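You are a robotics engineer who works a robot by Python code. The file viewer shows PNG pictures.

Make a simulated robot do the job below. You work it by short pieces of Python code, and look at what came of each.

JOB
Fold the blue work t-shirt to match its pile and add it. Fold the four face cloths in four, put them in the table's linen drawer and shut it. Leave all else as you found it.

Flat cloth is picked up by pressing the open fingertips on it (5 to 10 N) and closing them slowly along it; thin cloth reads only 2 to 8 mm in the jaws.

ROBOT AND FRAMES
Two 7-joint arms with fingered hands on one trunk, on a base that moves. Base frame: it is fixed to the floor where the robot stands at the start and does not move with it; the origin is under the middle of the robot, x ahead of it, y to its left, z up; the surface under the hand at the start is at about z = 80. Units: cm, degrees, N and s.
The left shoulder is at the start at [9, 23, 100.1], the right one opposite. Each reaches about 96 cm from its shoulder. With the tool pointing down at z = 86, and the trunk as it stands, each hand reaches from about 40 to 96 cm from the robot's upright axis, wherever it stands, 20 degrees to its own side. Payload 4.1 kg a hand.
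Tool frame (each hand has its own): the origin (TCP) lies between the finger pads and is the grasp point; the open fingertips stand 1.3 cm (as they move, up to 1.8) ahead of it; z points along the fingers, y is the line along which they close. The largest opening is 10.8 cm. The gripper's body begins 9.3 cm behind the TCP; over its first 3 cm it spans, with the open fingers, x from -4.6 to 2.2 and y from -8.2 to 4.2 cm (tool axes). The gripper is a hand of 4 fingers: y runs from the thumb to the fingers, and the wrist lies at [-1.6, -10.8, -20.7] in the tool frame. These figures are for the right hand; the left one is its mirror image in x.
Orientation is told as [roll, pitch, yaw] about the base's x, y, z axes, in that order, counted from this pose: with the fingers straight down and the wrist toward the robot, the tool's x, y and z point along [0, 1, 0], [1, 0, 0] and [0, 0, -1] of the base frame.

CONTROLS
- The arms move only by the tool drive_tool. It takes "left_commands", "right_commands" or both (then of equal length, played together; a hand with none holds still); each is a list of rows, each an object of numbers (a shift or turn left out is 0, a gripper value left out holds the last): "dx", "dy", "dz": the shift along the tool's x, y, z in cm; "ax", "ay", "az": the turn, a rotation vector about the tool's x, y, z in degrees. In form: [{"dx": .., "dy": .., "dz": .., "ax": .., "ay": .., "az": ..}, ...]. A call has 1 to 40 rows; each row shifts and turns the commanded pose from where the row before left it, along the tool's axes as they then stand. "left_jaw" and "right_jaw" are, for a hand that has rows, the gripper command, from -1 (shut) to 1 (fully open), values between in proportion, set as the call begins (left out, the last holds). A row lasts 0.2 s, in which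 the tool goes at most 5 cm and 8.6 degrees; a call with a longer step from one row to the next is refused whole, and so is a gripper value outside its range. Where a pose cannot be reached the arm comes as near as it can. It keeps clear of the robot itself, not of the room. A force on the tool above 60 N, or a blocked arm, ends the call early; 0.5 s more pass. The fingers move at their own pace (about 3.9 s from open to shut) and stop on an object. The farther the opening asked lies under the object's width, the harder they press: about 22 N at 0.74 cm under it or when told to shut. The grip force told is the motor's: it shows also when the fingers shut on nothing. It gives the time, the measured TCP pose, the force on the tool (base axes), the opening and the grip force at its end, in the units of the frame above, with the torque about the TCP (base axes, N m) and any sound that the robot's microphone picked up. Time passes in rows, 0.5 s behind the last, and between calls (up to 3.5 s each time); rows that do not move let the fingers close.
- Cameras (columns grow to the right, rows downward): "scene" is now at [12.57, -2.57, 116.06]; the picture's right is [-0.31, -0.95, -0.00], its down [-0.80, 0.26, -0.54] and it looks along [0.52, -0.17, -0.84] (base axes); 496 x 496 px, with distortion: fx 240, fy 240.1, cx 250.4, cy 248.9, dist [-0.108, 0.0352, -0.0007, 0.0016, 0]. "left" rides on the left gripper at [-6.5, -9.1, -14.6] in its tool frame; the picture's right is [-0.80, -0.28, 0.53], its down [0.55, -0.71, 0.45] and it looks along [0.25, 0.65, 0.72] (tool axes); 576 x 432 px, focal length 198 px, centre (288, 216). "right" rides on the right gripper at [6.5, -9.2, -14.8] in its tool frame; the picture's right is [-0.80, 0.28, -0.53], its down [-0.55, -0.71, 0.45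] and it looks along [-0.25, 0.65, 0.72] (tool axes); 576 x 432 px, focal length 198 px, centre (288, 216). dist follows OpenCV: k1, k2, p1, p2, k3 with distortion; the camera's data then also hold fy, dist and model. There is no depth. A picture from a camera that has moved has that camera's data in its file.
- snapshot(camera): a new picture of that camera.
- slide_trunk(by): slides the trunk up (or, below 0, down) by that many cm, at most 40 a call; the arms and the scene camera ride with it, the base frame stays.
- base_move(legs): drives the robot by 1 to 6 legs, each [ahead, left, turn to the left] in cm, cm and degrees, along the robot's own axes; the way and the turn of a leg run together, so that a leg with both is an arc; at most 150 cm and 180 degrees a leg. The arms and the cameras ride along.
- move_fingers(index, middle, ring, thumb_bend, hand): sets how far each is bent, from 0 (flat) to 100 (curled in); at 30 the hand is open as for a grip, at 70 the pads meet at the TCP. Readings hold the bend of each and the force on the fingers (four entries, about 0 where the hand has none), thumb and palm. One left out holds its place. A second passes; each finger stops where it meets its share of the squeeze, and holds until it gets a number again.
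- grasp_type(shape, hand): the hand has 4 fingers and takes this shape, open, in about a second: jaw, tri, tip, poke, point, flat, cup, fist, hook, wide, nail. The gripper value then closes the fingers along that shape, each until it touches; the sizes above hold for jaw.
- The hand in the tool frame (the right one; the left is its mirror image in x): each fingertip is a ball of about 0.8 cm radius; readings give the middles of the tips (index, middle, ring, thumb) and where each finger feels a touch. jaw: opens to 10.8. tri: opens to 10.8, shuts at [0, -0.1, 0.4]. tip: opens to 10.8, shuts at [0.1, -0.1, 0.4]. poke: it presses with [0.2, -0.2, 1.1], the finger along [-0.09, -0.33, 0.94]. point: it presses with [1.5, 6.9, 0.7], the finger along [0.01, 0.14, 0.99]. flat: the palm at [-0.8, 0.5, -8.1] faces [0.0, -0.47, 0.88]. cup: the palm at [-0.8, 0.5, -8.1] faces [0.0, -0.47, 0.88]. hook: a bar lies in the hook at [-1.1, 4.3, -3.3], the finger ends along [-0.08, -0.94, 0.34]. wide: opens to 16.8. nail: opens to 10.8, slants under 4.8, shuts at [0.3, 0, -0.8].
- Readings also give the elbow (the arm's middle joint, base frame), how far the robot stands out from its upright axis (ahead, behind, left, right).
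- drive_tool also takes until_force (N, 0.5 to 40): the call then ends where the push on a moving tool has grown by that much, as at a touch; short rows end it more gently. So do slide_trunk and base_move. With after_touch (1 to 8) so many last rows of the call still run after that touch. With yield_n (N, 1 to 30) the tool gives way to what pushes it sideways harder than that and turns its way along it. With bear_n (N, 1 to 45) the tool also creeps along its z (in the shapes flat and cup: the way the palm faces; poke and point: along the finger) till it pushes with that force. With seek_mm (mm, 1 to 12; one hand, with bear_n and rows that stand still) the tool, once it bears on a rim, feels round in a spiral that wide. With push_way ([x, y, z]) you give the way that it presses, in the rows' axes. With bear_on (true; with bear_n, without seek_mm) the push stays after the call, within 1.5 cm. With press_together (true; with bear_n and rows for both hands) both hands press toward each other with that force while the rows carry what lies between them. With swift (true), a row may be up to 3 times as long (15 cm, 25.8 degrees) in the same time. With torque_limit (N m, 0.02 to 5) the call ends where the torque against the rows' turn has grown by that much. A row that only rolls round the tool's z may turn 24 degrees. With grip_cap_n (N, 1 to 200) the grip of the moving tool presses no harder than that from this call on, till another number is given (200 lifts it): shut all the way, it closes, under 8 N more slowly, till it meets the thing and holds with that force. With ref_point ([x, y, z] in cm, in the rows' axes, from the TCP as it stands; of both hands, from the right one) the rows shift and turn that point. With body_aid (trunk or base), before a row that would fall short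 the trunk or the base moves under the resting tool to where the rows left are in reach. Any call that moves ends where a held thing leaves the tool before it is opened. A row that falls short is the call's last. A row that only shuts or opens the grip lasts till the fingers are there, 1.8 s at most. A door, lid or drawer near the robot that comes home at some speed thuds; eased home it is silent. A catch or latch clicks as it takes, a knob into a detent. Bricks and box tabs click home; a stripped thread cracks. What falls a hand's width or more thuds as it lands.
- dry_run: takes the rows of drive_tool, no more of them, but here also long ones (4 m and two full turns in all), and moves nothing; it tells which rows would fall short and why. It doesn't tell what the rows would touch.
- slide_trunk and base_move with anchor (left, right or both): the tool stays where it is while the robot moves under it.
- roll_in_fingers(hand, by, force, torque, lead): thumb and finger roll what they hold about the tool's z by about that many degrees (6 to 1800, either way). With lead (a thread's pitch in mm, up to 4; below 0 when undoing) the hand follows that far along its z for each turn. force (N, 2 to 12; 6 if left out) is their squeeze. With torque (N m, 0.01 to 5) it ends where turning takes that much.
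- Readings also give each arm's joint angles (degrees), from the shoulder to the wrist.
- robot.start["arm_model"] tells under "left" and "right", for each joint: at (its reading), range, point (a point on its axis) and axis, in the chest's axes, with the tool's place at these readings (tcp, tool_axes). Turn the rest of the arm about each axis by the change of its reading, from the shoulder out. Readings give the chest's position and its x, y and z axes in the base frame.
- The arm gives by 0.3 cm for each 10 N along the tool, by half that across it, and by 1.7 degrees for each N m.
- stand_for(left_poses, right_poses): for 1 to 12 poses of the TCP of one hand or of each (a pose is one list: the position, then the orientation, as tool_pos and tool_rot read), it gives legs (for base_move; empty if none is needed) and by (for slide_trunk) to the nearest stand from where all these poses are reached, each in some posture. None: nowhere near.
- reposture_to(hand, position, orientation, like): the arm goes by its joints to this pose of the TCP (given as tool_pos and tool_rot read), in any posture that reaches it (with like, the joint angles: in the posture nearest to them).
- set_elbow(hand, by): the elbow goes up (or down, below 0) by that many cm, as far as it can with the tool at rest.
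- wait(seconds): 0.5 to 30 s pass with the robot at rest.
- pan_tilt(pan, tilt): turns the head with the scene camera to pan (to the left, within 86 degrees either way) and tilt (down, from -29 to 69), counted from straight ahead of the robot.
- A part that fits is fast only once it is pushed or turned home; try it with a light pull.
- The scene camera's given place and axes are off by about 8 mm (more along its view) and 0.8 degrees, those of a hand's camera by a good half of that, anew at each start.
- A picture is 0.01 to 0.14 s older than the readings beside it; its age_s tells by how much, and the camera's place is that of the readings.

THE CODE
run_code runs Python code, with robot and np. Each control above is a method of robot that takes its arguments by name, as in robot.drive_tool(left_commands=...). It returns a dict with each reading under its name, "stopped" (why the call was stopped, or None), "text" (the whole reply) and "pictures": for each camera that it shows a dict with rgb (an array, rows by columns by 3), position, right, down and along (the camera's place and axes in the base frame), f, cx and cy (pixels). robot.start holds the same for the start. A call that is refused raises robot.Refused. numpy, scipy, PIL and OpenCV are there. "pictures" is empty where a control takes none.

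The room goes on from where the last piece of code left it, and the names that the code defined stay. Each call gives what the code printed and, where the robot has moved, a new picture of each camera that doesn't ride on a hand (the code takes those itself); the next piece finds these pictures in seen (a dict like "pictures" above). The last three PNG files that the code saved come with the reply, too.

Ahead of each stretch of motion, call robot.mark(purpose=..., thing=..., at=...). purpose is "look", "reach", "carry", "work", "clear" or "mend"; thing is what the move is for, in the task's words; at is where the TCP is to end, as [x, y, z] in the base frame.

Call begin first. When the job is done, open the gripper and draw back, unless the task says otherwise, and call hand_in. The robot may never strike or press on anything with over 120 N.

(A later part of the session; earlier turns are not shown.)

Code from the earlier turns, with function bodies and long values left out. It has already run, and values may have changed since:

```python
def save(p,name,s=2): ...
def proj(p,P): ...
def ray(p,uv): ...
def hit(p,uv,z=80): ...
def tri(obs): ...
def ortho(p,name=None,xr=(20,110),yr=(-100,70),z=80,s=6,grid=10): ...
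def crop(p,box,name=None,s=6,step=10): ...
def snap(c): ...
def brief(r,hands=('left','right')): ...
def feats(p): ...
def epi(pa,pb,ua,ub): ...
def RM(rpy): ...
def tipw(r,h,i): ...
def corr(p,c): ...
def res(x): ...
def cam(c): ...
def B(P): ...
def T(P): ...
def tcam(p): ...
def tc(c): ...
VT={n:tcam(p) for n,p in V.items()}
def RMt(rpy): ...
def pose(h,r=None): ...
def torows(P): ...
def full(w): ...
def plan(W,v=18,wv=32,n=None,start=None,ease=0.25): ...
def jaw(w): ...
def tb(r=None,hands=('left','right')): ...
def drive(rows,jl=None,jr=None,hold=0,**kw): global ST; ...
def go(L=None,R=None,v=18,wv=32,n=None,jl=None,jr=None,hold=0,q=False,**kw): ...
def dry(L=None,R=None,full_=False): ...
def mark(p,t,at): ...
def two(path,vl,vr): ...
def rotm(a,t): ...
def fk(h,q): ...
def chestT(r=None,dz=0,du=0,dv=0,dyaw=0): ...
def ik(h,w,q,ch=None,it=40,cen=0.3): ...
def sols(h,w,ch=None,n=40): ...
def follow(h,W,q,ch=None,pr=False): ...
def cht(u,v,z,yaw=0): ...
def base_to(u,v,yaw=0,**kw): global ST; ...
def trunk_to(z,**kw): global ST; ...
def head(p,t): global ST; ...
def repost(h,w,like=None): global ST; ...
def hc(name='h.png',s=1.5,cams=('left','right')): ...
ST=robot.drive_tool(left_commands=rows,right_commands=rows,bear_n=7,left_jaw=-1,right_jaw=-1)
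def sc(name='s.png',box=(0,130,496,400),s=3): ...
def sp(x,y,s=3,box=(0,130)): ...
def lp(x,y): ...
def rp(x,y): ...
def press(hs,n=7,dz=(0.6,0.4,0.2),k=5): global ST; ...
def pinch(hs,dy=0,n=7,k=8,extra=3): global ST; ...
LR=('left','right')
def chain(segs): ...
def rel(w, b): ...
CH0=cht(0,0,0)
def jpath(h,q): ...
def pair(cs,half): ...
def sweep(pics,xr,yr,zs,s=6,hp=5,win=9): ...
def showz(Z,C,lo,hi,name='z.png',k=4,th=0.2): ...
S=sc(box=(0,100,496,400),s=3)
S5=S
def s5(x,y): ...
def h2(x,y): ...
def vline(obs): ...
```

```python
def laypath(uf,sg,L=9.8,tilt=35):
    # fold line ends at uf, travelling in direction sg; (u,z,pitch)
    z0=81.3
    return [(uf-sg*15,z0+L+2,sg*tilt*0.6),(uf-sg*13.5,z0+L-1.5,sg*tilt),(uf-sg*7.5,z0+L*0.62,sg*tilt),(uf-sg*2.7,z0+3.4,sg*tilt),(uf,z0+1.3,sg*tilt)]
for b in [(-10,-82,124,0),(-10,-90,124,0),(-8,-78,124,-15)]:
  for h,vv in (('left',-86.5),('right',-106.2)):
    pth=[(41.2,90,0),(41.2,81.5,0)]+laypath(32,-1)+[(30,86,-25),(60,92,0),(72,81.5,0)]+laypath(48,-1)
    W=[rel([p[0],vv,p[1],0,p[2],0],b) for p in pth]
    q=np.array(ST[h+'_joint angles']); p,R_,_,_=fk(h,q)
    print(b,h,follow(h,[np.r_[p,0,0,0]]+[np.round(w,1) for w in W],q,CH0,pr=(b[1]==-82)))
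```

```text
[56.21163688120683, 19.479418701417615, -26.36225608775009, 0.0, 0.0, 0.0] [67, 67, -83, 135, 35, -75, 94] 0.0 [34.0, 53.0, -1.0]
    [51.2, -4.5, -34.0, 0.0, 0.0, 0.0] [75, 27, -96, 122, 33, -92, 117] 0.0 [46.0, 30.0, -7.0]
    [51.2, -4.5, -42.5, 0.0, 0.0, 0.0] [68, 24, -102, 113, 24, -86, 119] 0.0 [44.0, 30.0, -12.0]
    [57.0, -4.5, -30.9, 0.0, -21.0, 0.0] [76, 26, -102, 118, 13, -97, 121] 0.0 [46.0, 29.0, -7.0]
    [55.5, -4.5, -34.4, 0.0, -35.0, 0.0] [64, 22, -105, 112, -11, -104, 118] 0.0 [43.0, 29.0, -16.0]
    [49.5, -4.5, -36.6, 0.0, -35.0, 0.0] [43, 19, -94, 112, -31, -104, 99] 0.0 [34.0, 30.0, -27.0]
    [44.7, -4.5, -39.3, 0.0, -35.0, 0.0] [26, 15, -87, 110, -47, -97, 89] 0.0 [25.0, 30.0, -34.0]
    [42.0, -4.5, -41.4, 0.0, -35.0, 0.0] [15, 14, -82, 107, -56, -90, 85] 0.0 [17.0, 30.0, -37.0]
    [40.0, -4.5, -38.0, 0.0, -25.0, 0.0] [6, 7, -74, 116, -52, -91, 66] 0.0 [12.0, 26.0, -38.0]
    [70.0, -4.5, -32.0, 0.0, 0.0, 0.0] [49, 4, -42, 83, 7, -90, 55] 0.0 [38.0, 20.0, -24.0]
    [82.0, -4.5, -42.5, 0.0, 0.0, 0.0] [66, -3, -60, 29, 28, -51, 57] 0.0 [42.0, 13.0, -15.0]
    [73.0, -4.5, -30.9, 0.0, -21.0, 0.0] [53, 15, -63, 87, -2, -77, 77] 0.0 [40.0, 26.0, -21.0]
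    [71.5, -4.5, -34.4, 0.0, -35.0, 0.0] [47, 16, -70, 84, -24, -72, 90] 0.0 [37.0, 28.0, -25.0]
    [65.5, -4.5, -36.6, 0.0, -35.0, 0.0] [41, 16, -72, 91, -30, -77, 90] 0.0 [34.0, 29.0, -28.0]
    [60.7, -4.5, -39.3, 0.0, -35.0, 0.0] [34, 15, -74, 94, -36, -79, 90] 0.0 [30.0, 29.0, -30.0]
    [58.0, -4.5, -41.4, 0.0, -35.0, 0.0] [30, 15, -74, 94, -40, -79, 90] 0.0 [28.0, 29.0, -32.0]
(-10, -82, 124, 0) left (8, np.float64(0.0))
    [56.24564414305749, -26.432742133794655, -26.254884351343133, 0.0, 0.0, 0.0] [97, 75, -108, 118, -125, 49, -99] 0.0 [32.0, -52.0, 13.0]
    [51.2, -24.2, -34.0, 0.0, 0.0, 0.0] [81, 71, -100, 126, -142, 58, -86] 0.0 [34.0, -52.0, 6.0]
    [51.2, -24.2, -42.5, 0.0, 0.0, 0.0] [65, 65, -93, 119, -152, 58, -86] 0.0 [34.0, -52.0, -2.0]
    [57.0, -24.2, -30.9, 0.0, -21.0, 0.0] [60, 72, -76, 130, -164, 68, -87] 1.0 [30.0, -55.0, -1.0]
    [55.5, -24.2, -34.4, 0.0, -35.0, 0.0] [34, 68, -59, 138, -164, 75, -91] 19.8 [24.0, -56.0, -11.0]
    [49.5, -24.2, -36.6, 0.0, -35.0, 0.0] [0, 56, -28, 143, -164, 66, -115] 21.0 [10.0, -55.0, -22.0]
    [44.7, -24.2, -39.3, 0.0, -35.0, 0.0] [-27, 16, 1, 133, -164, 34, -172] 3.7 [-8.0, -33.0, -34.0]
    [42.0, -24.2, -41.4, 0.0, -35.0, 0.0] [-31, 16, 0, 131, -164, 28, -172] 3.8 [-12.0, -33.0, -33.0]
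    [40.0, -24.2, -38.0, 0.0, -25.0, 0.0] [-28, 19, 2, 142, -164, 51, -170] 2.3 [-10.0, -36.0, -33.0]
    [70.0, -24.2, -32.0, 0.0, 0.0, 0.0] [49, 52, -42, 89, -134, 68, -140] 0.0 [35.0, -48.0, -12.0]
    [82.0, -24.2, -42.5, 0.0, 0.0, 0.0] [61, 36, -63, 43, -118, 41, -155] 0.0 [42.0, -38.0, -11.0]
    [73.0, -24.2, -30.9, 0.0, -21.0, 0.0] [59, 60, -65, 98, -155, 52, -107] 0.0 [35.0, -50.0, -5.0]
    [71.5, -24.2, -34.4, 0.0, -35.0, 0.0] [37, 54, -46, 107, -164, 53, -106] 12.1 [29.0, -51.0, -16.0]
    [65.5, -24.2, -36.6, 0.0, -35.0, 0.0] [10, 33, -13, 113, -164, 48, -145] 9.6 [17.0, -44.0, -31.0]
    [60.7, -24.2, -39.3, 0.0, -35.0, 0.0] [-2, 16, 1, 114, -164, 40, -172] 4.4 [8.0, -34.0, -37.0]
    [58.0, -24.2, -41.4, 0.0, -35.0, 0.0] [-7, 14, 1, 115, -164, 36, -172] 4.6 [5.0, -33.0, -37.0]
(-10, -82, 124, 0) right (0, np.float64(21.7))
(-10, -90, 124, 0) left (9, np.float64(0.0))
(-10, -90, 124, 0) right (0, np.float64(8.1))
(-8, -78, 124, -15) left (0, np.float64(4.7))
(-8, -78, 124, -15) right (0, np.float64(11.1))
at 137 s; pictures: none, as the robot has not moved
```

```python
for b in [(-14,-92,124,0),(-14,-94,120,0),(-12,-94,126,0)]:
  for h,vv in (('left',-86.5),('right',-106.2)):
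    pth=[(41.2,90,0),(41.2,81.5,0)]+laypath(28.5,-1,tilt=30)+[(26.5,86,-25),(60,92,0),(72,81.5,0)]+laypath(44,-1,tilt=30)
    W=[rel([p[0],vv,p[1],0,p[2],0],b) for p in pth]
    print(b,h,follow(h,[np.round(w,1) for w in W],[50,55,-75,130,20,-80,95],CH0,pr=(b[1]==-92)))
```

```text
[55.2, 5.5, -34.0, 0.0, 0.0, 0.0] [59, 40, -81, 125, 25, -90, 98] 0.0 [40.0, 41.0, -13.0]
    [55.2, 5.5, -42.5, 0.0, 0.0, 0.0] [54, 38, -88, 116, 17, -82, 100] 0.0 [38.0, 40.0, -17.0]
    [57.5, 5.5, -30.9, 0.0, -18.0, 0.0] [59, 40, -87, 126, 4, -93, 102] 0.0 [40.0, 41.0, -13.0]
    [56.0, 5.5, -34.4, 0.0, -30.0, 0.0] [48, 37, -90, 120, -20, -93, 102] 0.0 [36.0, 41.0, -20.0]
    [50.0, 5.5, -36.6, 0.0, -30.0, 0.0] [33, 33, -84, 123, -32, -95, 92] 0.0 [29.0, 40.0, -27.0]
    [45.2, 5.5, -39.3, 0.0, -30.0, 0.0] [21, 30, -82, 122, -42, -91, 87] 0.0 [22.0, 40.0, -32.0]
    [42.5, 5.5, -41.4, 0.0, -30.0, 0.0] [12, 29, -78, 120, -49, -86, 84] 0.0 [16.0, 39.0, -34.0]
    [40.5, 5.5, -38.0, 0.0, -25.0, 0.0] [6, 24, -72, 128, -47, -88, 70] 0.0 [12.0, 37.0, -36.0]
    [74.0, 5.5, -32.0, 0.0, 0.0, 0.0] [49, 16, -41, 85, 17, -85, 52] 0.0 [39.0, 28.0, -22.0]
    [86.0, 5.5, -42.5, 0.0, 0.0, 0.0] [68, 3, -61, 23, 39, -44, 45] 0.0 [43.0, 16.0, -14.0]
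    [73.0, 5.5, -30.9, 0.0, -18.0, 0.0] [48, 27, -58, 96, 4, -76, 72] 0.0 [38.0, 35.0, -21.0]
    [71.5, 5.5, -34.4, 0.0, -30.0, 0.0] [41, 27, -63, 95, -17, -69, 82] 0.0 [34.0, 36.0, -25.0]
    [65.5, 5.5, -36.6, 0.0, -30.0, 0.0] [35, 28, -65, 102, -23, -73, 83] 0.0 [31.0, 37.0, -28.0]
    [60.7, 5.5, -39.3, 0.0, -30.0, 0.0] [29, 27, -67, 105, -30, -75, 84] 0.0 [27.0, 37.0, -30.0]
    [58.0, 5.5, -41.4, 0.0, -30.0, 0.0] [24, 27, -67, 106, -34, -74, 84] 0.0 [25.0, 37.0, -32.0]
(-14, -92, 124, 0) left (16, np.float64(0.0))
    [55.2, -14.2, -34.0, 0.0, 0.0, 0.0] [53, 54, -78, 129, 24, -82, 93] 0.0 [35.0, -48.0, -11.0]
    [55.2, -14.2, -42.5, 0.0, 0.0, 0.0] [47, 50, -83, 120, 14, -75, 94] 0.0 [33.0, -47.0, -16.0]
    [57.5, -14.2, -30.9, 0.0, -18.0, 0.0] [49, 53, -80, 130, 0, -84, 96] 0.0 [34.0, -49.0, -13.0]
    [56.0, -14.2, -34.4, 0.0, -30.0, 0.0] [38, 50, -81, 125, -24, -82, 98] 0.0 [29.0, -49.0, -19.0]
    [50.0, -14.2, -36.6, 0.0, -30.0, 0.0] [27, 47, -79, 128, -34, -84, 94] 0.0 [24.0, -49.0, -24.0]
    [45.2, -14.2, -39.3, 0.0, -30.0, 0.0] [17, 46, -78, 128, -43, -83, 92] 0.0 [18.0, -48.0, -27.0]
    [42.5, -14.2, -41.4, 0.0, -30.0, 0.0] [10, 44, -76, 126, -48, -80, 91] 0.0 [14.0, -48.0, -29.0]
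    [40.5, -14.2, -38.0, 0.0, -25.0, 0.0] [6, 42, -71, 136, -43, -84, 80] 0.0 [12.0, -47.0, -30.0]
    [74.0, -14.2, -32.0, 0.0, 0.0, 0.0] [51, 34, -51, 93, 30, -78, 58] 0.0 [39.0, -39.0, -18.0]
    [86.0, -14.2, -42.5, 0.0, 0.0, 0.0] [62, 17, -60, 41, 39, -47, 45] 0.0 [43.0, -26.0, -15.0]
    [73.0, -14.2, -30.9, 0.0, -18.0, 0.0] [45, 39, -58, 102, 8, -69, 72] 0.0 [35.0, -42.0, -19.0]
    [71.5, -14.2, -34.4, 0.0, -30.0, 0.0] [36, 37, -59, 100, -16, -62, 82] 0.0 [31.0, -42.0, -24.0]
    [65.5, -14.2, -36.6, 0.0, -30.0, 0.0] [29, 39, -60, 107, -22, -66, 83] 0.0 [27.0, -44.0, -26.0]
    [60.7, -14.2, -39.3, 0.0, -30.0, 0.0] [23, 39, -61, 111, -28, -67, 84] 0.0 [23.0, -44.0, -28.0]
    [58.0, -14.2, -41.4, 0.0, -30.0, 0.0] [19, 38, -62, 111, -33, -66, 85] 0.0 [21.0, -44.0, -29.0]
(-14, -92, 124, 0) right (8, np.float64(0.0))
(-14, -94, 120, 0) left (8, np.float64(0.0))
(-14, -94, 120, 0) right (4, np.float64(0.0))
(-12, -94, 126, 0) left (16, np.float64(0.0))
(-12, -94, 126, 0) right (12, np.float64(0.0))
at 137 s; pictures: none, as the robot has not moved
```

```python
q,err,mg,el=ik('right',[46,-76.7,95,0,0,0],[55,58,-75,132,25,-85,95],cen=0.03); print(np.round(q),err,mg,el); jpath('right',q)
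```

```text
[ 59.  53. -77. 135.  30. -89.  96.] 4.1351697552918635e-14 8.952537270552483 [  29.17004238 -111.87869383  115.56471614]
  tcp [ 48. -91.  97.] wrist [ 37. -92. 118.] elb [  25. -115.  139.]
  tcp [ 42. -77.  99.] wrist [ 35. -89. 118.] elb [  26. -115.  136.]
  tcp [ 39. -66. 106.] wrist [ 34. -86. 118.] elb [  27. -114.  134.]
  tcp [ 42. -62. 113.] wrist [ 33. -83. 119.] elb [  29. -114.  131.]
  tcp [ 47. -62. 117.] wrist [ 33. -81. 120.] elb [  29. -113.  128.]
  tcp [ 52. -66. 115.] wrist [ 34. -80. 120.] elb [  30. -113.  125.]
  tcp [ 53. -70. 109.] wrist [ 34. -79. 119.] elb [  30. -113.  122.]
  tcp [ 51. -73. 102.] wrist [ 35. -79. 118.] elb [  30. -112.  119.]
  tcp [ 46. -77.  95.] wrist [ 35. -78. 116.] elb [  29. -112.  116.]
at 137 s; pictures: none, as the robot has not moved
```

```python
mark('reach','yellow face cloth',[41.2,-106.2,83])
repost('right',[46,-76.7,95,0,0,0],q)
base_to(-12,-94,0); tb()
S=sc(box=(0,100,496,400),s=3); ortho(S,'o.png',xr=(10,105),yr=(-125,-50),s=11,z=80.3,grid=5)
```

```text
leg [ -3.6 -29.5  -0.4] base(table) [-12.2 -93.4] -0.1 None
t 143.9 stopped: None base [-2.23, -94.18, 6.0] chest 123.75
  left [44.7, -74.3, 97.0, 0.2, 0.0, -0.3] F [1.0, 1.1, -0.5] open 5.06 grip 0.0 ff [0.1, 0.0, 0.1, 0.1, 0.0, 0.1] q [66, 67, -83, 135, 35, -75, 94] elb [22.0, -41.0, 123.0]
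  right [42.4, -106.0, 95.1, 0.1, -0.1, -0.4] F [0.9, 0.5, -0.4] open 4.87 grip 0.2 ff [0.0, 0.0, 0.1, 0.1, 0.0, 0.0] q [57, 52, -74, 136, 30, -91, 94] elb [25.0, -141.0, 114.0]
at 144 s; pictures: scene, s.png, o.png
```

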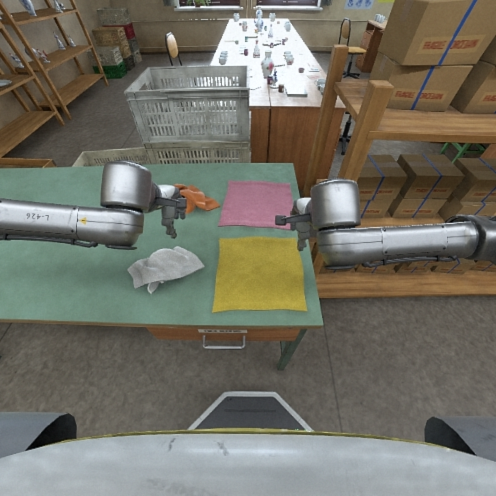

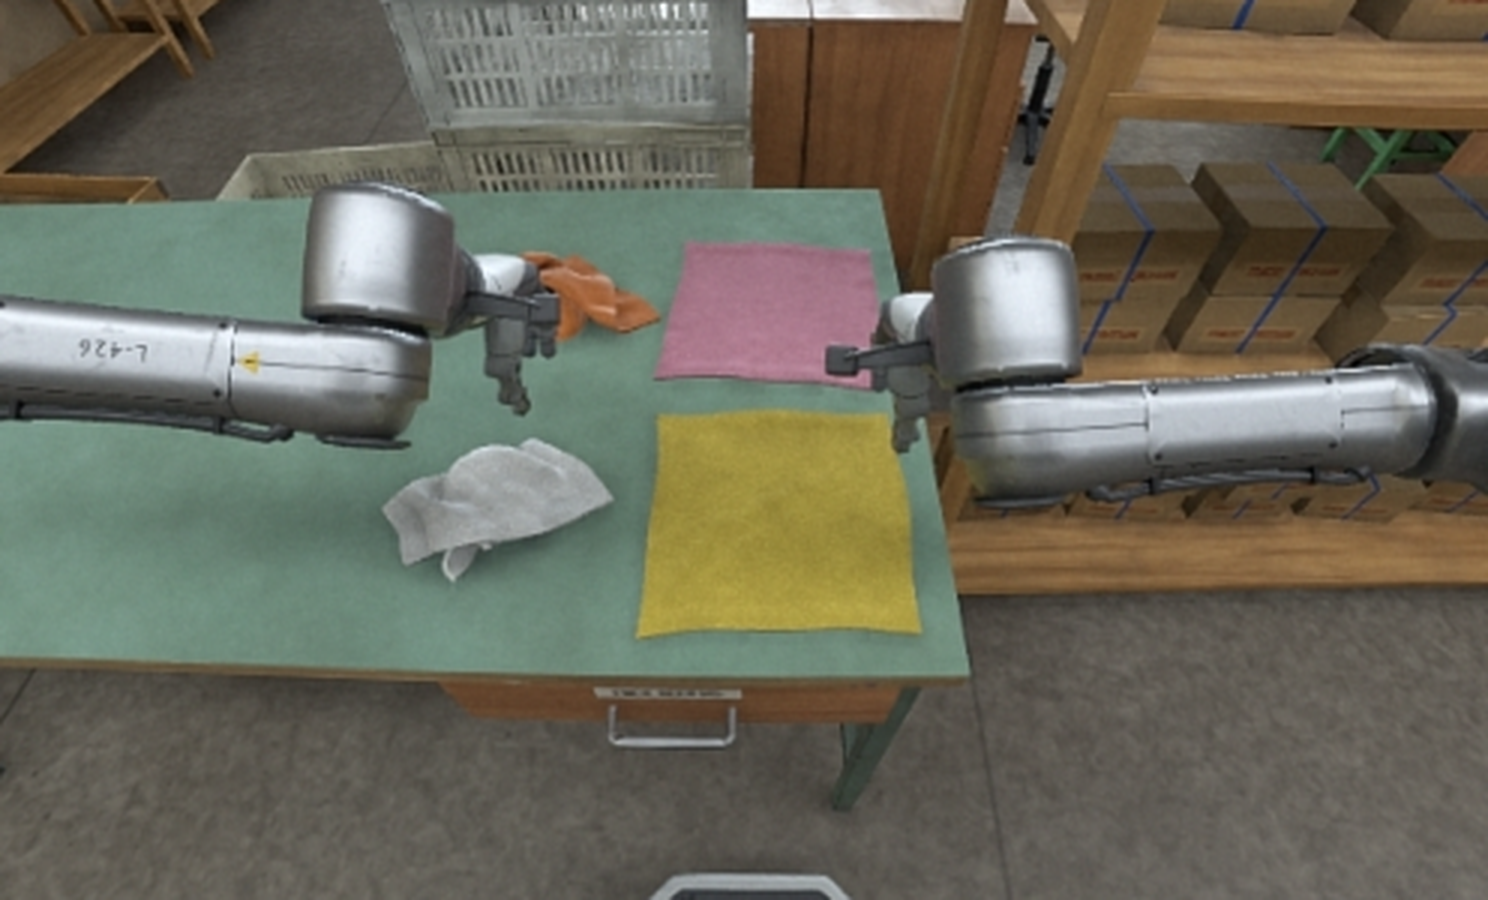

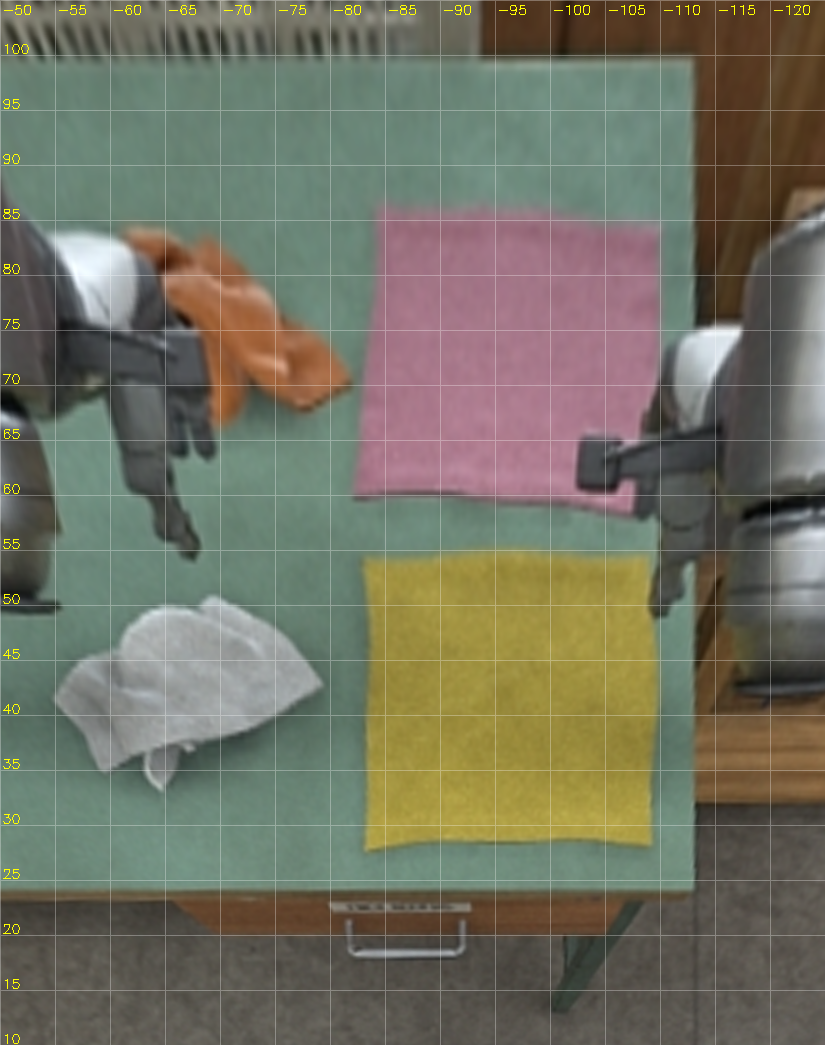

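```python
PL=[[42.5,-84,91,0,-1,0],[41.3,-86.3,86,0,-1.5,0],[41.3,-86.4,83,0,-1.5,0]]; PR=[[42,-106.4,91,0,-1,0],[41.3,-106.6,86,0,-1.5,0],[41.3,-106.6,83,0,-1.5,0]]
lay=laypath(28.5,-1,tilt=30); a,b=two(lay,-86.4,-106.6)
r=dry(PL+a,PR+b)
if 'every row' in r['text']:
    mark('reach','yellow face cloth',PL[-1])
    go(L=PL,R=PR,v=15,jl=5,jr=5,q=True); press(LR); tb()
    mark('work','yellow face cloth',PL[-1])
    pinch(LR); tb()
    go(*two([(41.4,84.5,0),(43.5,94,-15)],-86.3,-106.7),v=9)
    ps=hc(); S=sc(box=(120,150,400,370),s=4)
```

```text
every row is in reach
left fingertips at the last pose, as now bent (base frame): [[40.7, -83.4, 83.9], [40.5, -81.5, 83.9], [40.1, -79.8, 84.2], [34.8, -82.8, 80.6]]
right fingertips at the last pose, as now bent (base frame): [[42.7, -101.8, 83.8], [42.9, -103.6, 83.8], [42.8, -105.4, 84.2], [37.0, -103.6, 80.6]]
t 148.6 stopped: None base [-2.23, -94.18, 6.0] chest 123.76
  left [41.5, -86.3, 81.5, -0.2, -1.4, 0.1] F [0.7, 0.2, 7.4] open 5.0 grip 0.0 ff [0.0, 0.0, 0.0, 0.0, 0.0, 0.0] q [56, 42, -93, 121, 14, -82, 106] elb [27.0, -52.0, 109.0]
  right [41.3, -106.6, 81.5, -0.1, -1.3, 0.2] F [-0.8, -0.1, 7.4] open 4.94 grip 0.1 ff [0.1, 0.0, 0.0, 0.0, 0.0, 0.0] q [45, 48, -83, 124, 10, -80, 95] elb [21.0, -141.0, 106.0]
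  ! left joints allow a turn about the tool's z of: [300.0, -70.0]
  ! right joints allow a turn about the tool's z of: [70.0, -360.0]
t 153.5 stopped: None base [-2.23, -94.18, 6.0] chest 123.76
  left [41.4, -86.4, 81.6, -0.3, -1.4, 0.0] F [0.7, -1.3, 6.9] open 0.0 grip 22.2 ff [0.1, 0.0, 0.1, 0.0, 0.0, 0.0] q [56, 42, -93, 121, 14, -82, 106] elb [27.0, -52.0, 109.0]
  right [41.3, -106.5, 81.5, 0.0, -1.4, 0.2] F [-1.2, -0.2, 7.1] open 0.0 grip 21.6 ff [0.0, 0.0, 0.1, 0.0, 0.0, 0.0] q [45, 48, -82, 124, 10, -80, 95] elb [21.0, -141.0, 106.0]
  ! left joints allow a turn about the tool's z of: [300.0, -70.0]
  ! right joints allow a turn about the tool's z of: [70.0, -360.0]
t 155.8 stopped: None base [-2.23, -94.18, 6.0] chest 123.8
  left [43.5, -86.4, 93.7, -0.0, -15.2, 0.1] F [0.2, -1.8, -1.2] open 0.0 grip 22.2 ff [0.0, 0.0, 0.0, 0.0, 0.0, 0.0] q [63, 45, -91, 132, 8, -94, 107] elb [28.0, -51.0, 114.0]
  right [43.5, -106.8, 93.8, -0.1, -14.9, -0.3] F [-0.0, 2.4, -1.5] open 0.0 grip 21.5 ff [0.0, 0.1, 0.0, 0.0, 0.0, 0.0] q [50, 52, -79, 135, 4, -90, 95] elb [22.0, -142.0, 110.0]
  ! left joints allow a turn about the tool's z of: [250.0, -50.0]
  ! right joints allow a turn about the tool's z of: [30.0, -100.0]
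at 157 s; pictures: scene, h.png, s.png
```

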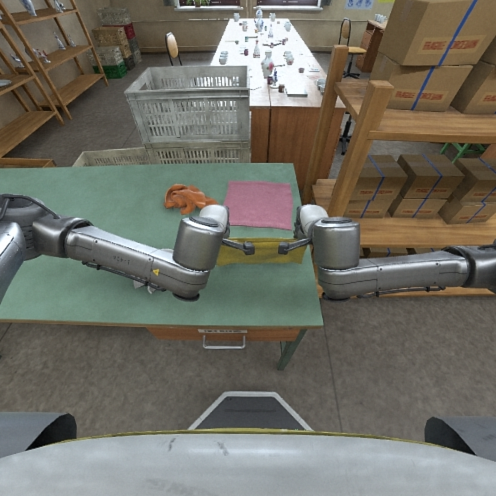

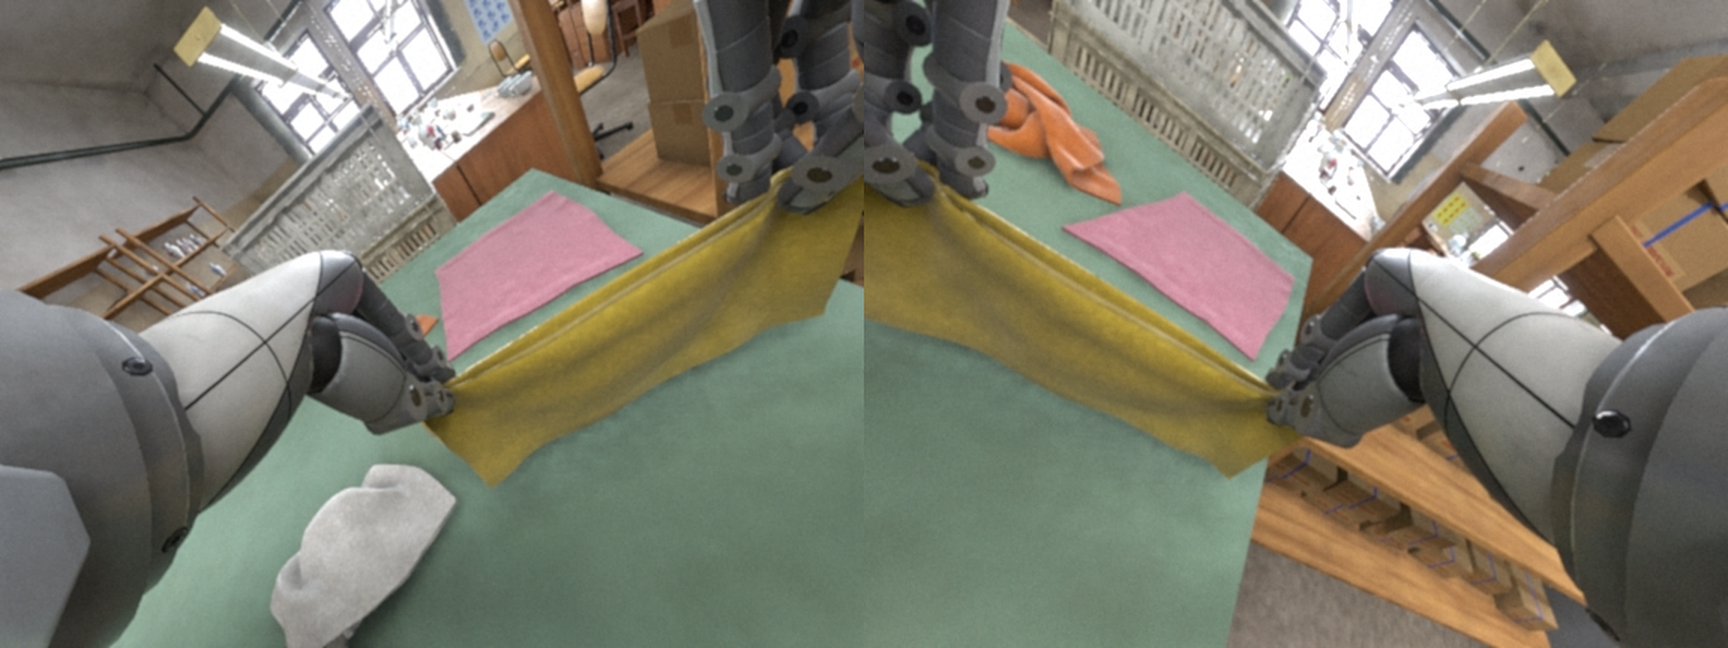

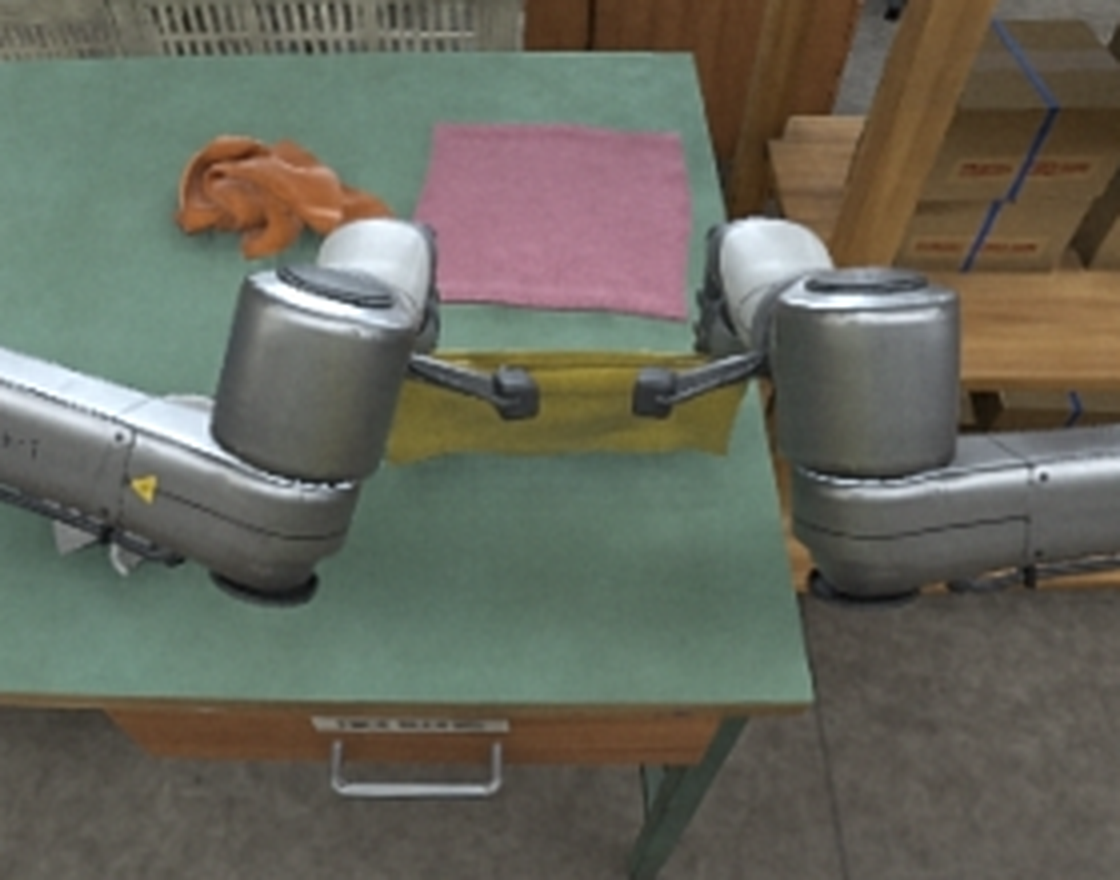

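```python
def s4(x,y): return sp(x,y,4,(120,150))
print(tri([(ps[0],lp(494,487)),(S,s4(388,464))]),tri([(ps[1],rp(1230,477)),(ps[0],lp(824,314)),(S,s4(727,455))]))
```

```text
(array([ 42.03, -83.5 ,  81.54]), [array([-1.3, -0.9]), array([0.3, 0.5])]) (array([  42.96, -109.27,   81.7 ]), [array([-0.7,  0.5]), array([-0.9, -1.2]), array([0.1, 0.1])])
at 157 s; pictures: none, as the robot has not moved
```

```python
lay=[(42.3,91,-22),(36.5,88.3,-30),(31.5,85,-30),(28.5,82.5,-30)]
PL,PR=two(lay,-86.3,-106.7)
mark('work','yellow face cloth',PL[-1])
go(L=PL,R=PR,v=8)
ps=hc(); S=sc(box=(120,150,400,370),s=4)
```

```text
t 160.7 stopped: None base [-2.23, -94.18, 6.0] chest 123.69
  left [28.4, -86.2, 82.6, 0.2, -29.7, 0.0] F [1.3, -3.3, -0.1] open 0.0 grip 21.7 ff [0.0, 0.0, 0.0, 0.1, 0.0, 0.0] q [29, 35, -100, 126, -43, -103, 101] elb [14.0, -52.0, 95.0]
  right [28.6, -106.7, 82.4, 0.2, -30.0, -0.1] F [0.6, 1.6, 2.4] open 0.0 grip 21.9 ff [0.0, 0.1, 0.0, 0.0, 0.0, 0.0] q [28, 45, -100, 128, -46, -96, 105] elb [12.0, -141.0, 98.0]
  ! left joints allow a turn about the tool's z of: [190.0, -50.0]
  ! right joints allow a turn about the tool's z of: [50.0, -230.0]
at 161 s; pictures: scene, h.png, s.png
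```

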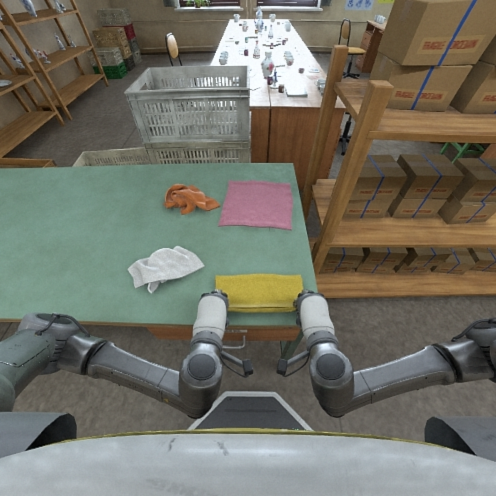

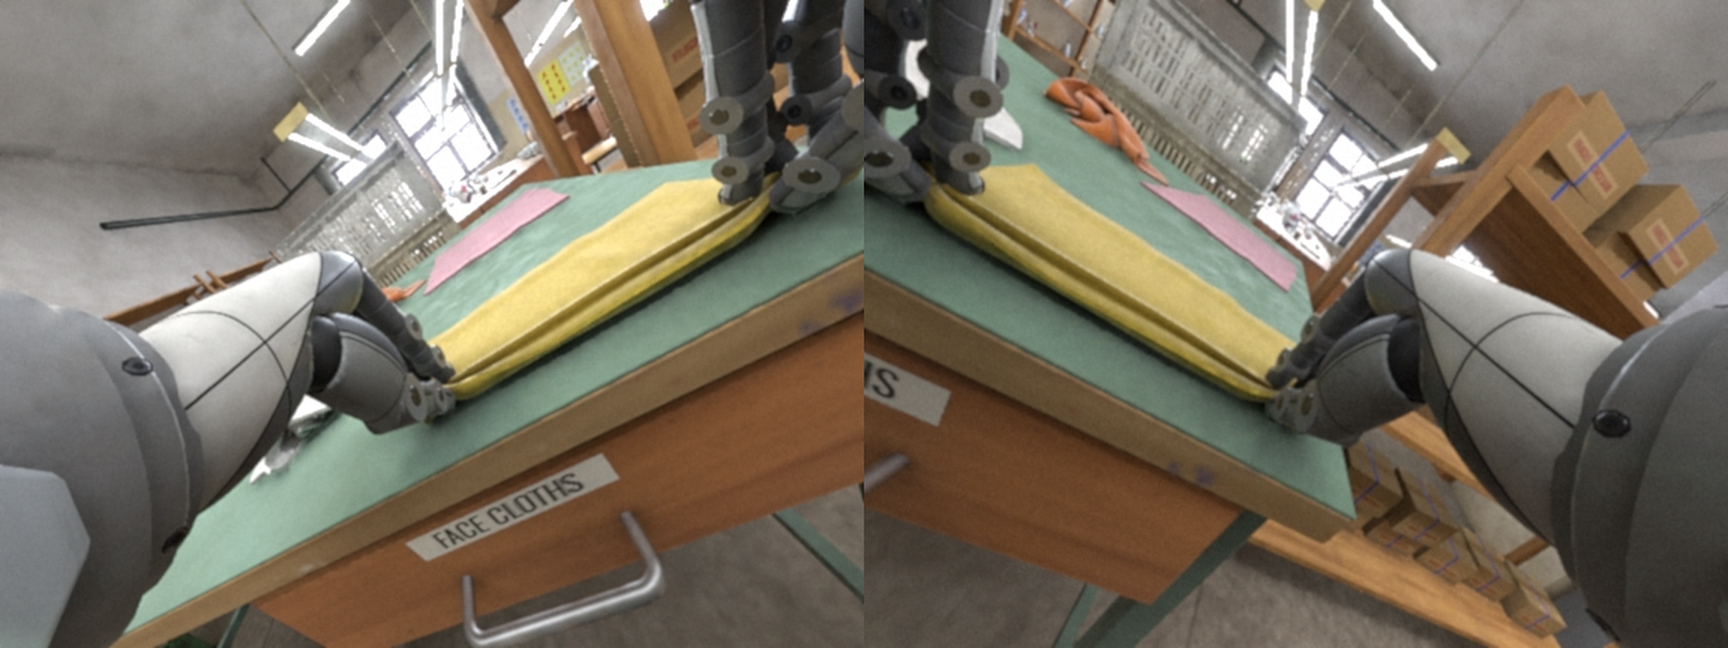

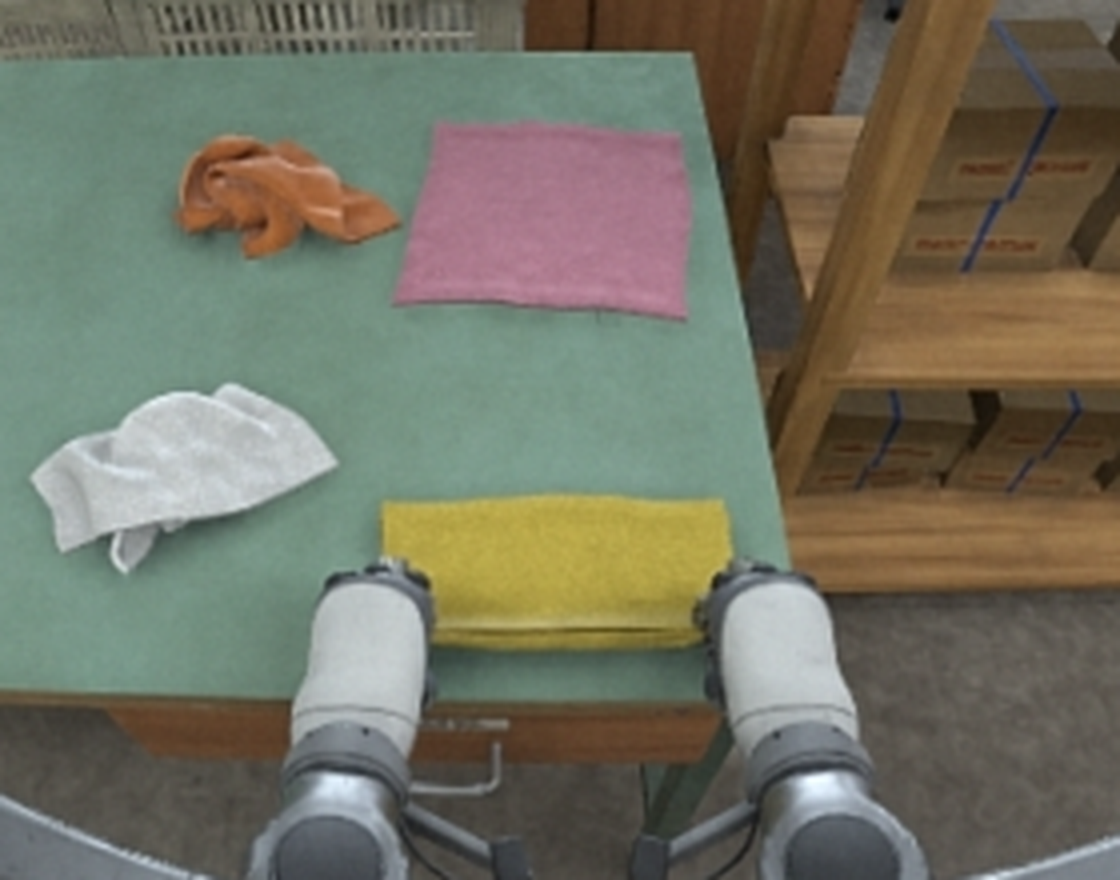

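```python
HL=ps[0]; S6=S
print('bar L',tri([(HL,lp(477,639)),(S,s4(338,791)),(S5,s5(912,780))]),'bar R',tri([(HL,lp(655,586)),(S,s4(497,790)),(S5,s5(1031,778))]))
print('root L',tri([(HL,lp(467,578)),(S,s4(338,742))]),'root R',tri([(HL,lp(626,515)),(S,s4(497,743))]))
print('front low R',tri([(ps[1],rp(1146,603)),(S,s4(697,764))]))
mark('clear','yellow face cloth',[45,-86.5,93])
pth=[(27.8,83,-30),(26.3,83.9,-28),(26.3,86.8,-24),(33,91.5,-12),(52,93,0)]
PL,PR=two(pth,-86.5,-106.5); PL[-1][1]=-85.5; PR[-1][1]=-105.5
r=dry(PL,PR)
drive(chain([({'left':PL[:2],'right':PR[:2]},dict(n=6)),({'left':PL[2:],'right':PR[2:]},dict(v=16))]),jl=4.5,jr=4.5); tb()
ps=hc(); S=sc(box=(120,150,400,370),s=4); ortho(S,'o.png',xr=(20,95),yr=(-120,-50),s=13,z=80.5,grid=5)
```

```text
bar L (array([ 21.25, -79.99,  69.47]), [array([0.3, 3. ]), array([ 0. , -0.9]), array([0.1, 0.2])]) bar R (array([ 21.13, -91.46,  69.94]), [array([ 3.4, -2.2]), array([-1.1, -0.1]), array([0.1, 0.3])])
root L (array([ 24.65, -79.67,  69.66]), [array([-0.1,  0.5]), array([ 0.1, -0.1])]) root R (array([ 24.61, -91.71,  69.85]), [array([ 0.2, -0.1]), array([-0.1,  0. ])])
front low R (array([  24.15, -107.39,   65.91]), [array([-0.1, -0.2]), array([0.1, 0. ])])
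every row is in reach
left fingertips at the last pose, as now bent (base frame): [[61.2, -80.4, 92.6], [61.2, -78.6, 92.6], [60.6, -76.9, 93.0], [59.6, -79.7, 92.6]]
right fingertips at the last pose, as now bent (base frame): [[63.1, -98.4, 92.6], [63.6, -100.4, 92.5], [63.3, -102.0, 93.0], [61.6, -99.5, 92.7]]
t 164.7 stopped: None base [-2.23, -94.18, 6.0] chest 123.74
  left [52.0, -85.6, 93.1, 0.2, -0.3, -0.2] F [-0.7, -1.6, 0.2] open 4.66 grip 0.0 ff [0.0, 0.0, 0.1, 0.0, 0.0, 0.1] q [38, 20, -40, 111, 12, -99, 54] elb [22.0, -61.0, 97.0]
  right [52.0, -105.4, 93.1, 0.0, 0.1, 0.2] F [0.8, -0.4, 0.7] open 4.39 grip 0.1 ff [0.1, 0.0, 0.0, 0.0, 0.0, 0.0] q [38, 28, -41, 114, 18, -96, 56] elb [22.0, -131.0, 99.0]
  ! left joints allow a turn about the tool's z of: [240.0, -30.0]
  ! right joints allow a turn about the tool's z of: [30.0, -240.0]
at 165 s; pictures: scene, h.png, s.png, o.png
```

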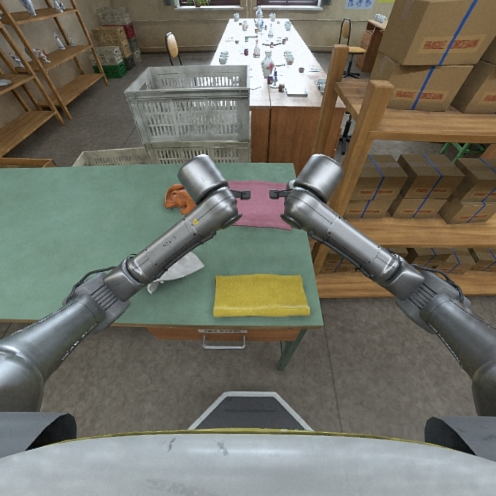

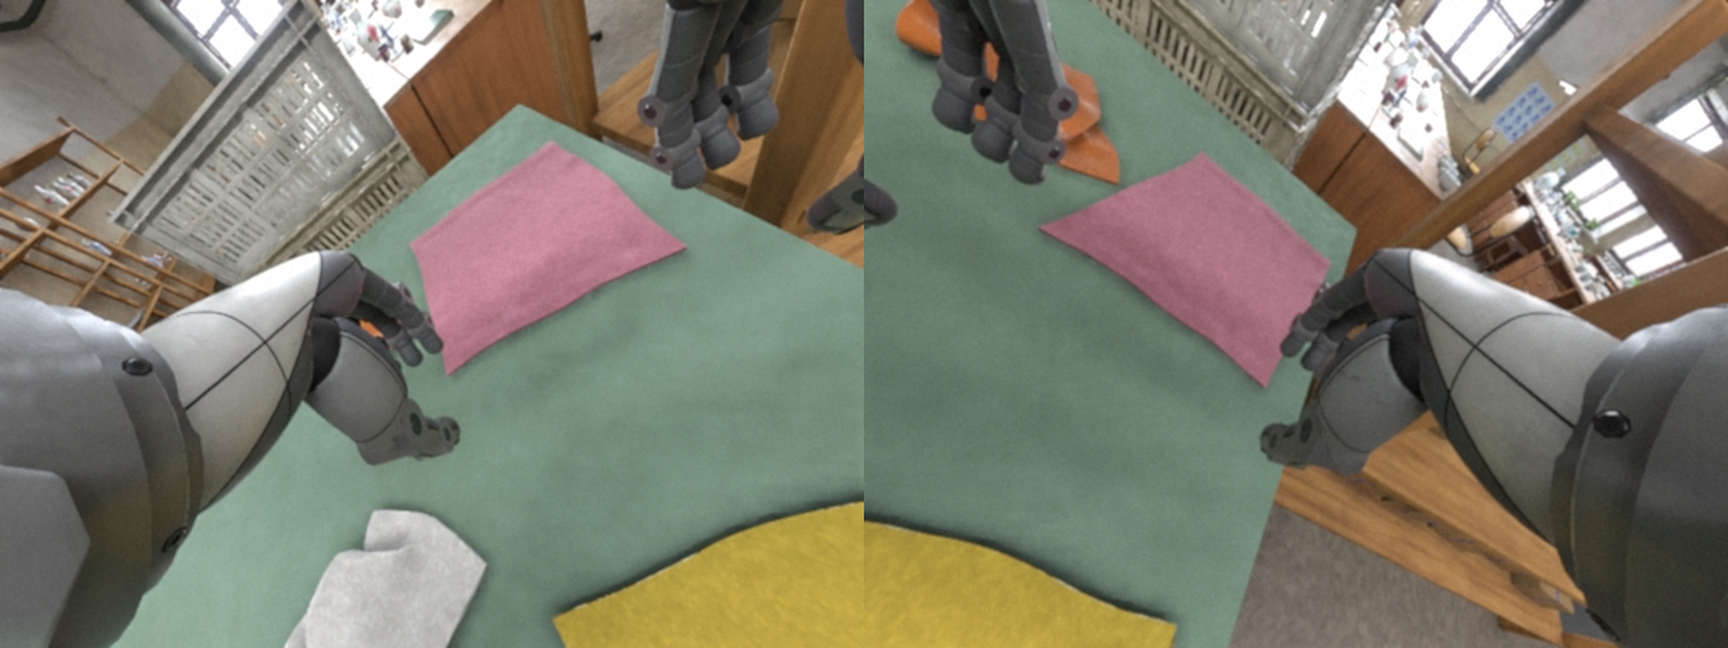

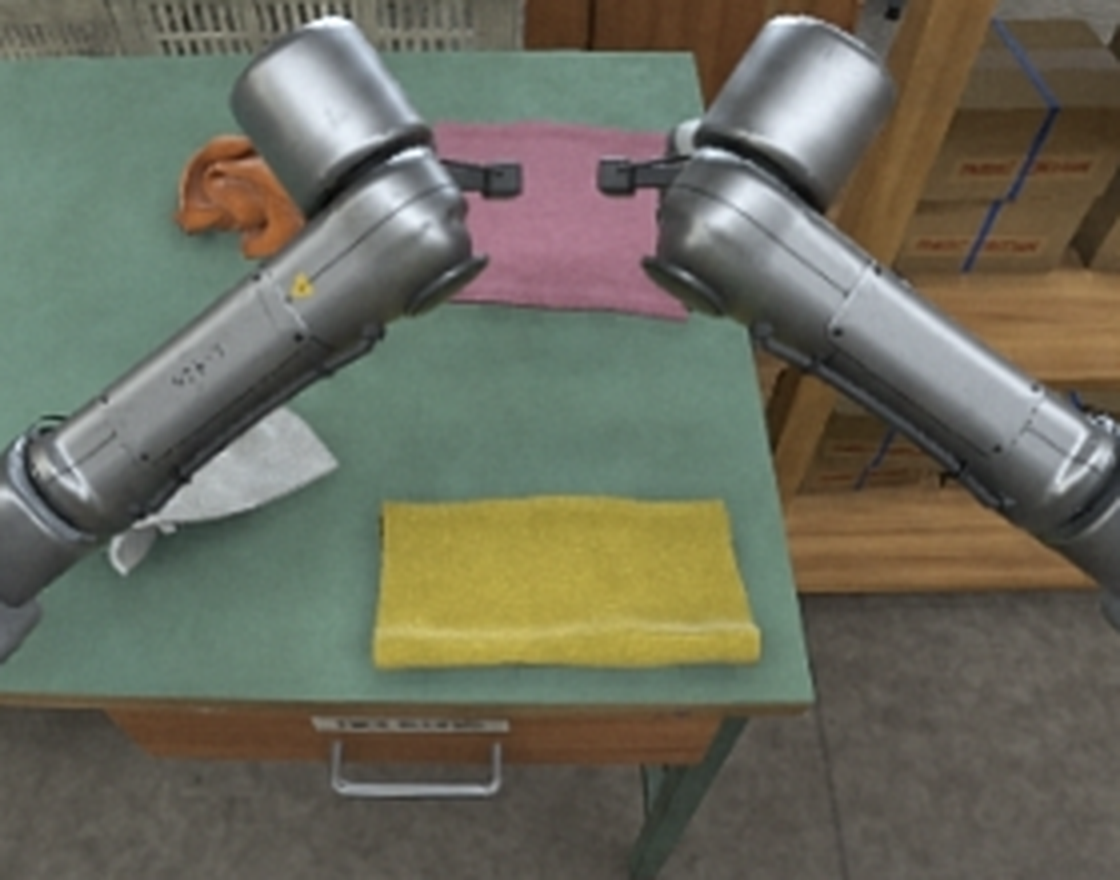

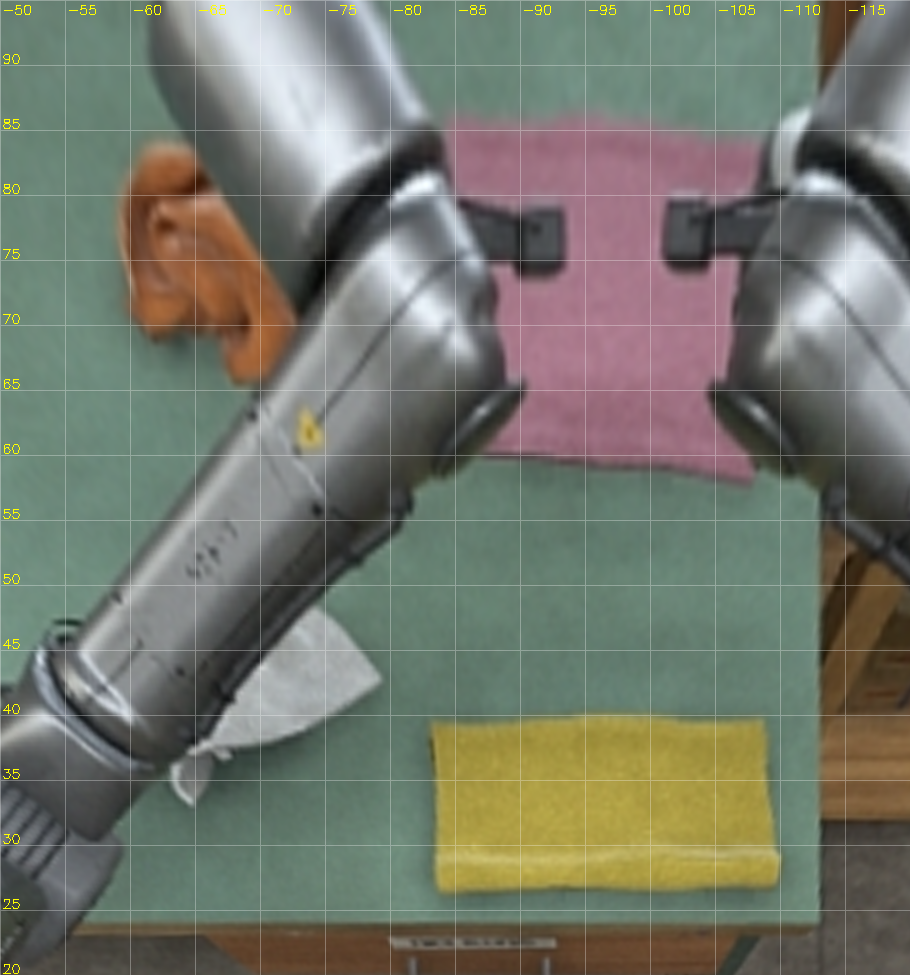

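```python
A=pair([(66,-96,90,-1.5,-3),(72,-96.1,85.5,-1.5,-4.2),(72.15,-96.1,83,-1.5,-4.2)],10.1)
Bp=pair([(72,-96.1,84.5,0,-4.2),(67,-96.1,94,-8,-2),(59.5,-96,94,-16,0),(57.8,-96,91,-22,0),(52,-96,88.3,-30,0),(47,-96,85,-30,0),(44,-96,82.5,-30,0)],10.2)
r=dry(A[0]+Bp[0],A[1]+Bp[1])
if 'every row' in r['text']:
    mark('reach','pink face cloth',A[0][-1])
    go(*A,v=15,jl=5,jr=5,q=True); press(LR); tb()
    mark('work','pink face cloth',A[0][-1])
    pinch(LR); tb()
    go(Bp[0][:3],Bp[1][:3],v=10)
    ps=hc(); S=sc(box=(120,150,400,370),s=4)
```

```text
every row is in reach
left fingertips at the last pose, as now bent (base frame): [[55.7, -81.2, 83.6], [55.5, -79.4, 83.6], [55.2, -77.7, 83.9], [50.3, -80.6, 80.7]]
right fingertips at the last pose, as now bent (base frame): [[57.8, -99.8, 83.6], [58.0, -101.7, 83.6], [58.1, -103.5, 83.9], [52.7, -101.6, 80.6]]
t 169.8 stopped: None base [-2.23, -94.18, 6.0] chest 123.8
  left [73.0, -86.1, 81.5, 0.1, -1.2, -4.1] F [-1.2, -0.9, 7.6] open 4.98 grip 0.1 ff [0.1, 0.0, 0.0, 0.0, 0.0, 0.0] q [58, 9, -43, 43, 22, -52, 40] elb [30.0, -72.0, 105.0]
  right [71.4, -106.3, 81.4, -0.2, -1.6, -4.1] F [0.2, -0.0, 5.4] open 5.08 grip 0.0 ff [0.1, 0.0, 0.0, 0.0, 0.0, 0.0] q [53, 15, -45, 54, 18, -58, 50] elb [28.0, -120.0, 103.0]
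  ! left joints allow a turn about the tool's z of: [30.0, -30.0]
  ! right joints allow a turn about the tool's z of: [30.0, -50.0]
t 174.7 stopped: None base [-2.23, -94.18, 6.0] chest 123.8
  left [72.9, -86.0, 81.6, -0.0, -1.3, -4.2] F [-1.5, -1.0, 7.2] open 0.0 grip 22.3 ff [0.0, 0.0, 0.0, 0.0, 0.1, 0.1] q [57, 9, -43, 44, 22, -52, 40] elb [30.0, -72.0, 105.0]
  right [71.5, -106.2, 81.5, -0.1, -1.8, -4.1] F [-1.1, 0.1, 7.3] open 0.0 grip 22.0 ff [0.0, 0.1, 0.0, 0.1, 0.0, 0.0] q [53, 15, -45, 54, 18, -58, 50] elb [28.0, -120.0, 103.0]
  ! left joints allow a turn about the tool's z of: [30.0, -30.0]
  ! right joints allow a turn about the tool's z of: [30.0, -50.0]
t 177.6 stopped: None base [-2.23, -94.18, 6.0] chest 123.79
  left [59.4, -85.9, 93.5, -0.0, -16.1, -0.1] F [0.5, -4.0, -1.3] open 0.0 grip 21.7 ff [0.1, 0.0, 0.1, 0.0, 0.0, 0.0] q [38, 19, -41, 101, -2, -80, 54] elb [22.0, -62.0, 96.0]
  right [59.4, -106.3, 93.6, -0.1, -15.9, -0.0] F [0.8, 2.6, 0.9] open 0.0 grip 22.1 ff [0.0, 0.1, 0.0, 0.0, 0.0, 0.0] q [37, 27, -42, 105, 3, -78, 56] elb [21.0, -130.0, 98.0]
  ! left joints allow a turn about the tool's z of: [240.0, -30.0]
  ! right joints allow a turn about the tool's z of: [40.0, -240.0]
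at 179 s; pictures: scene, h.png, s.png
```

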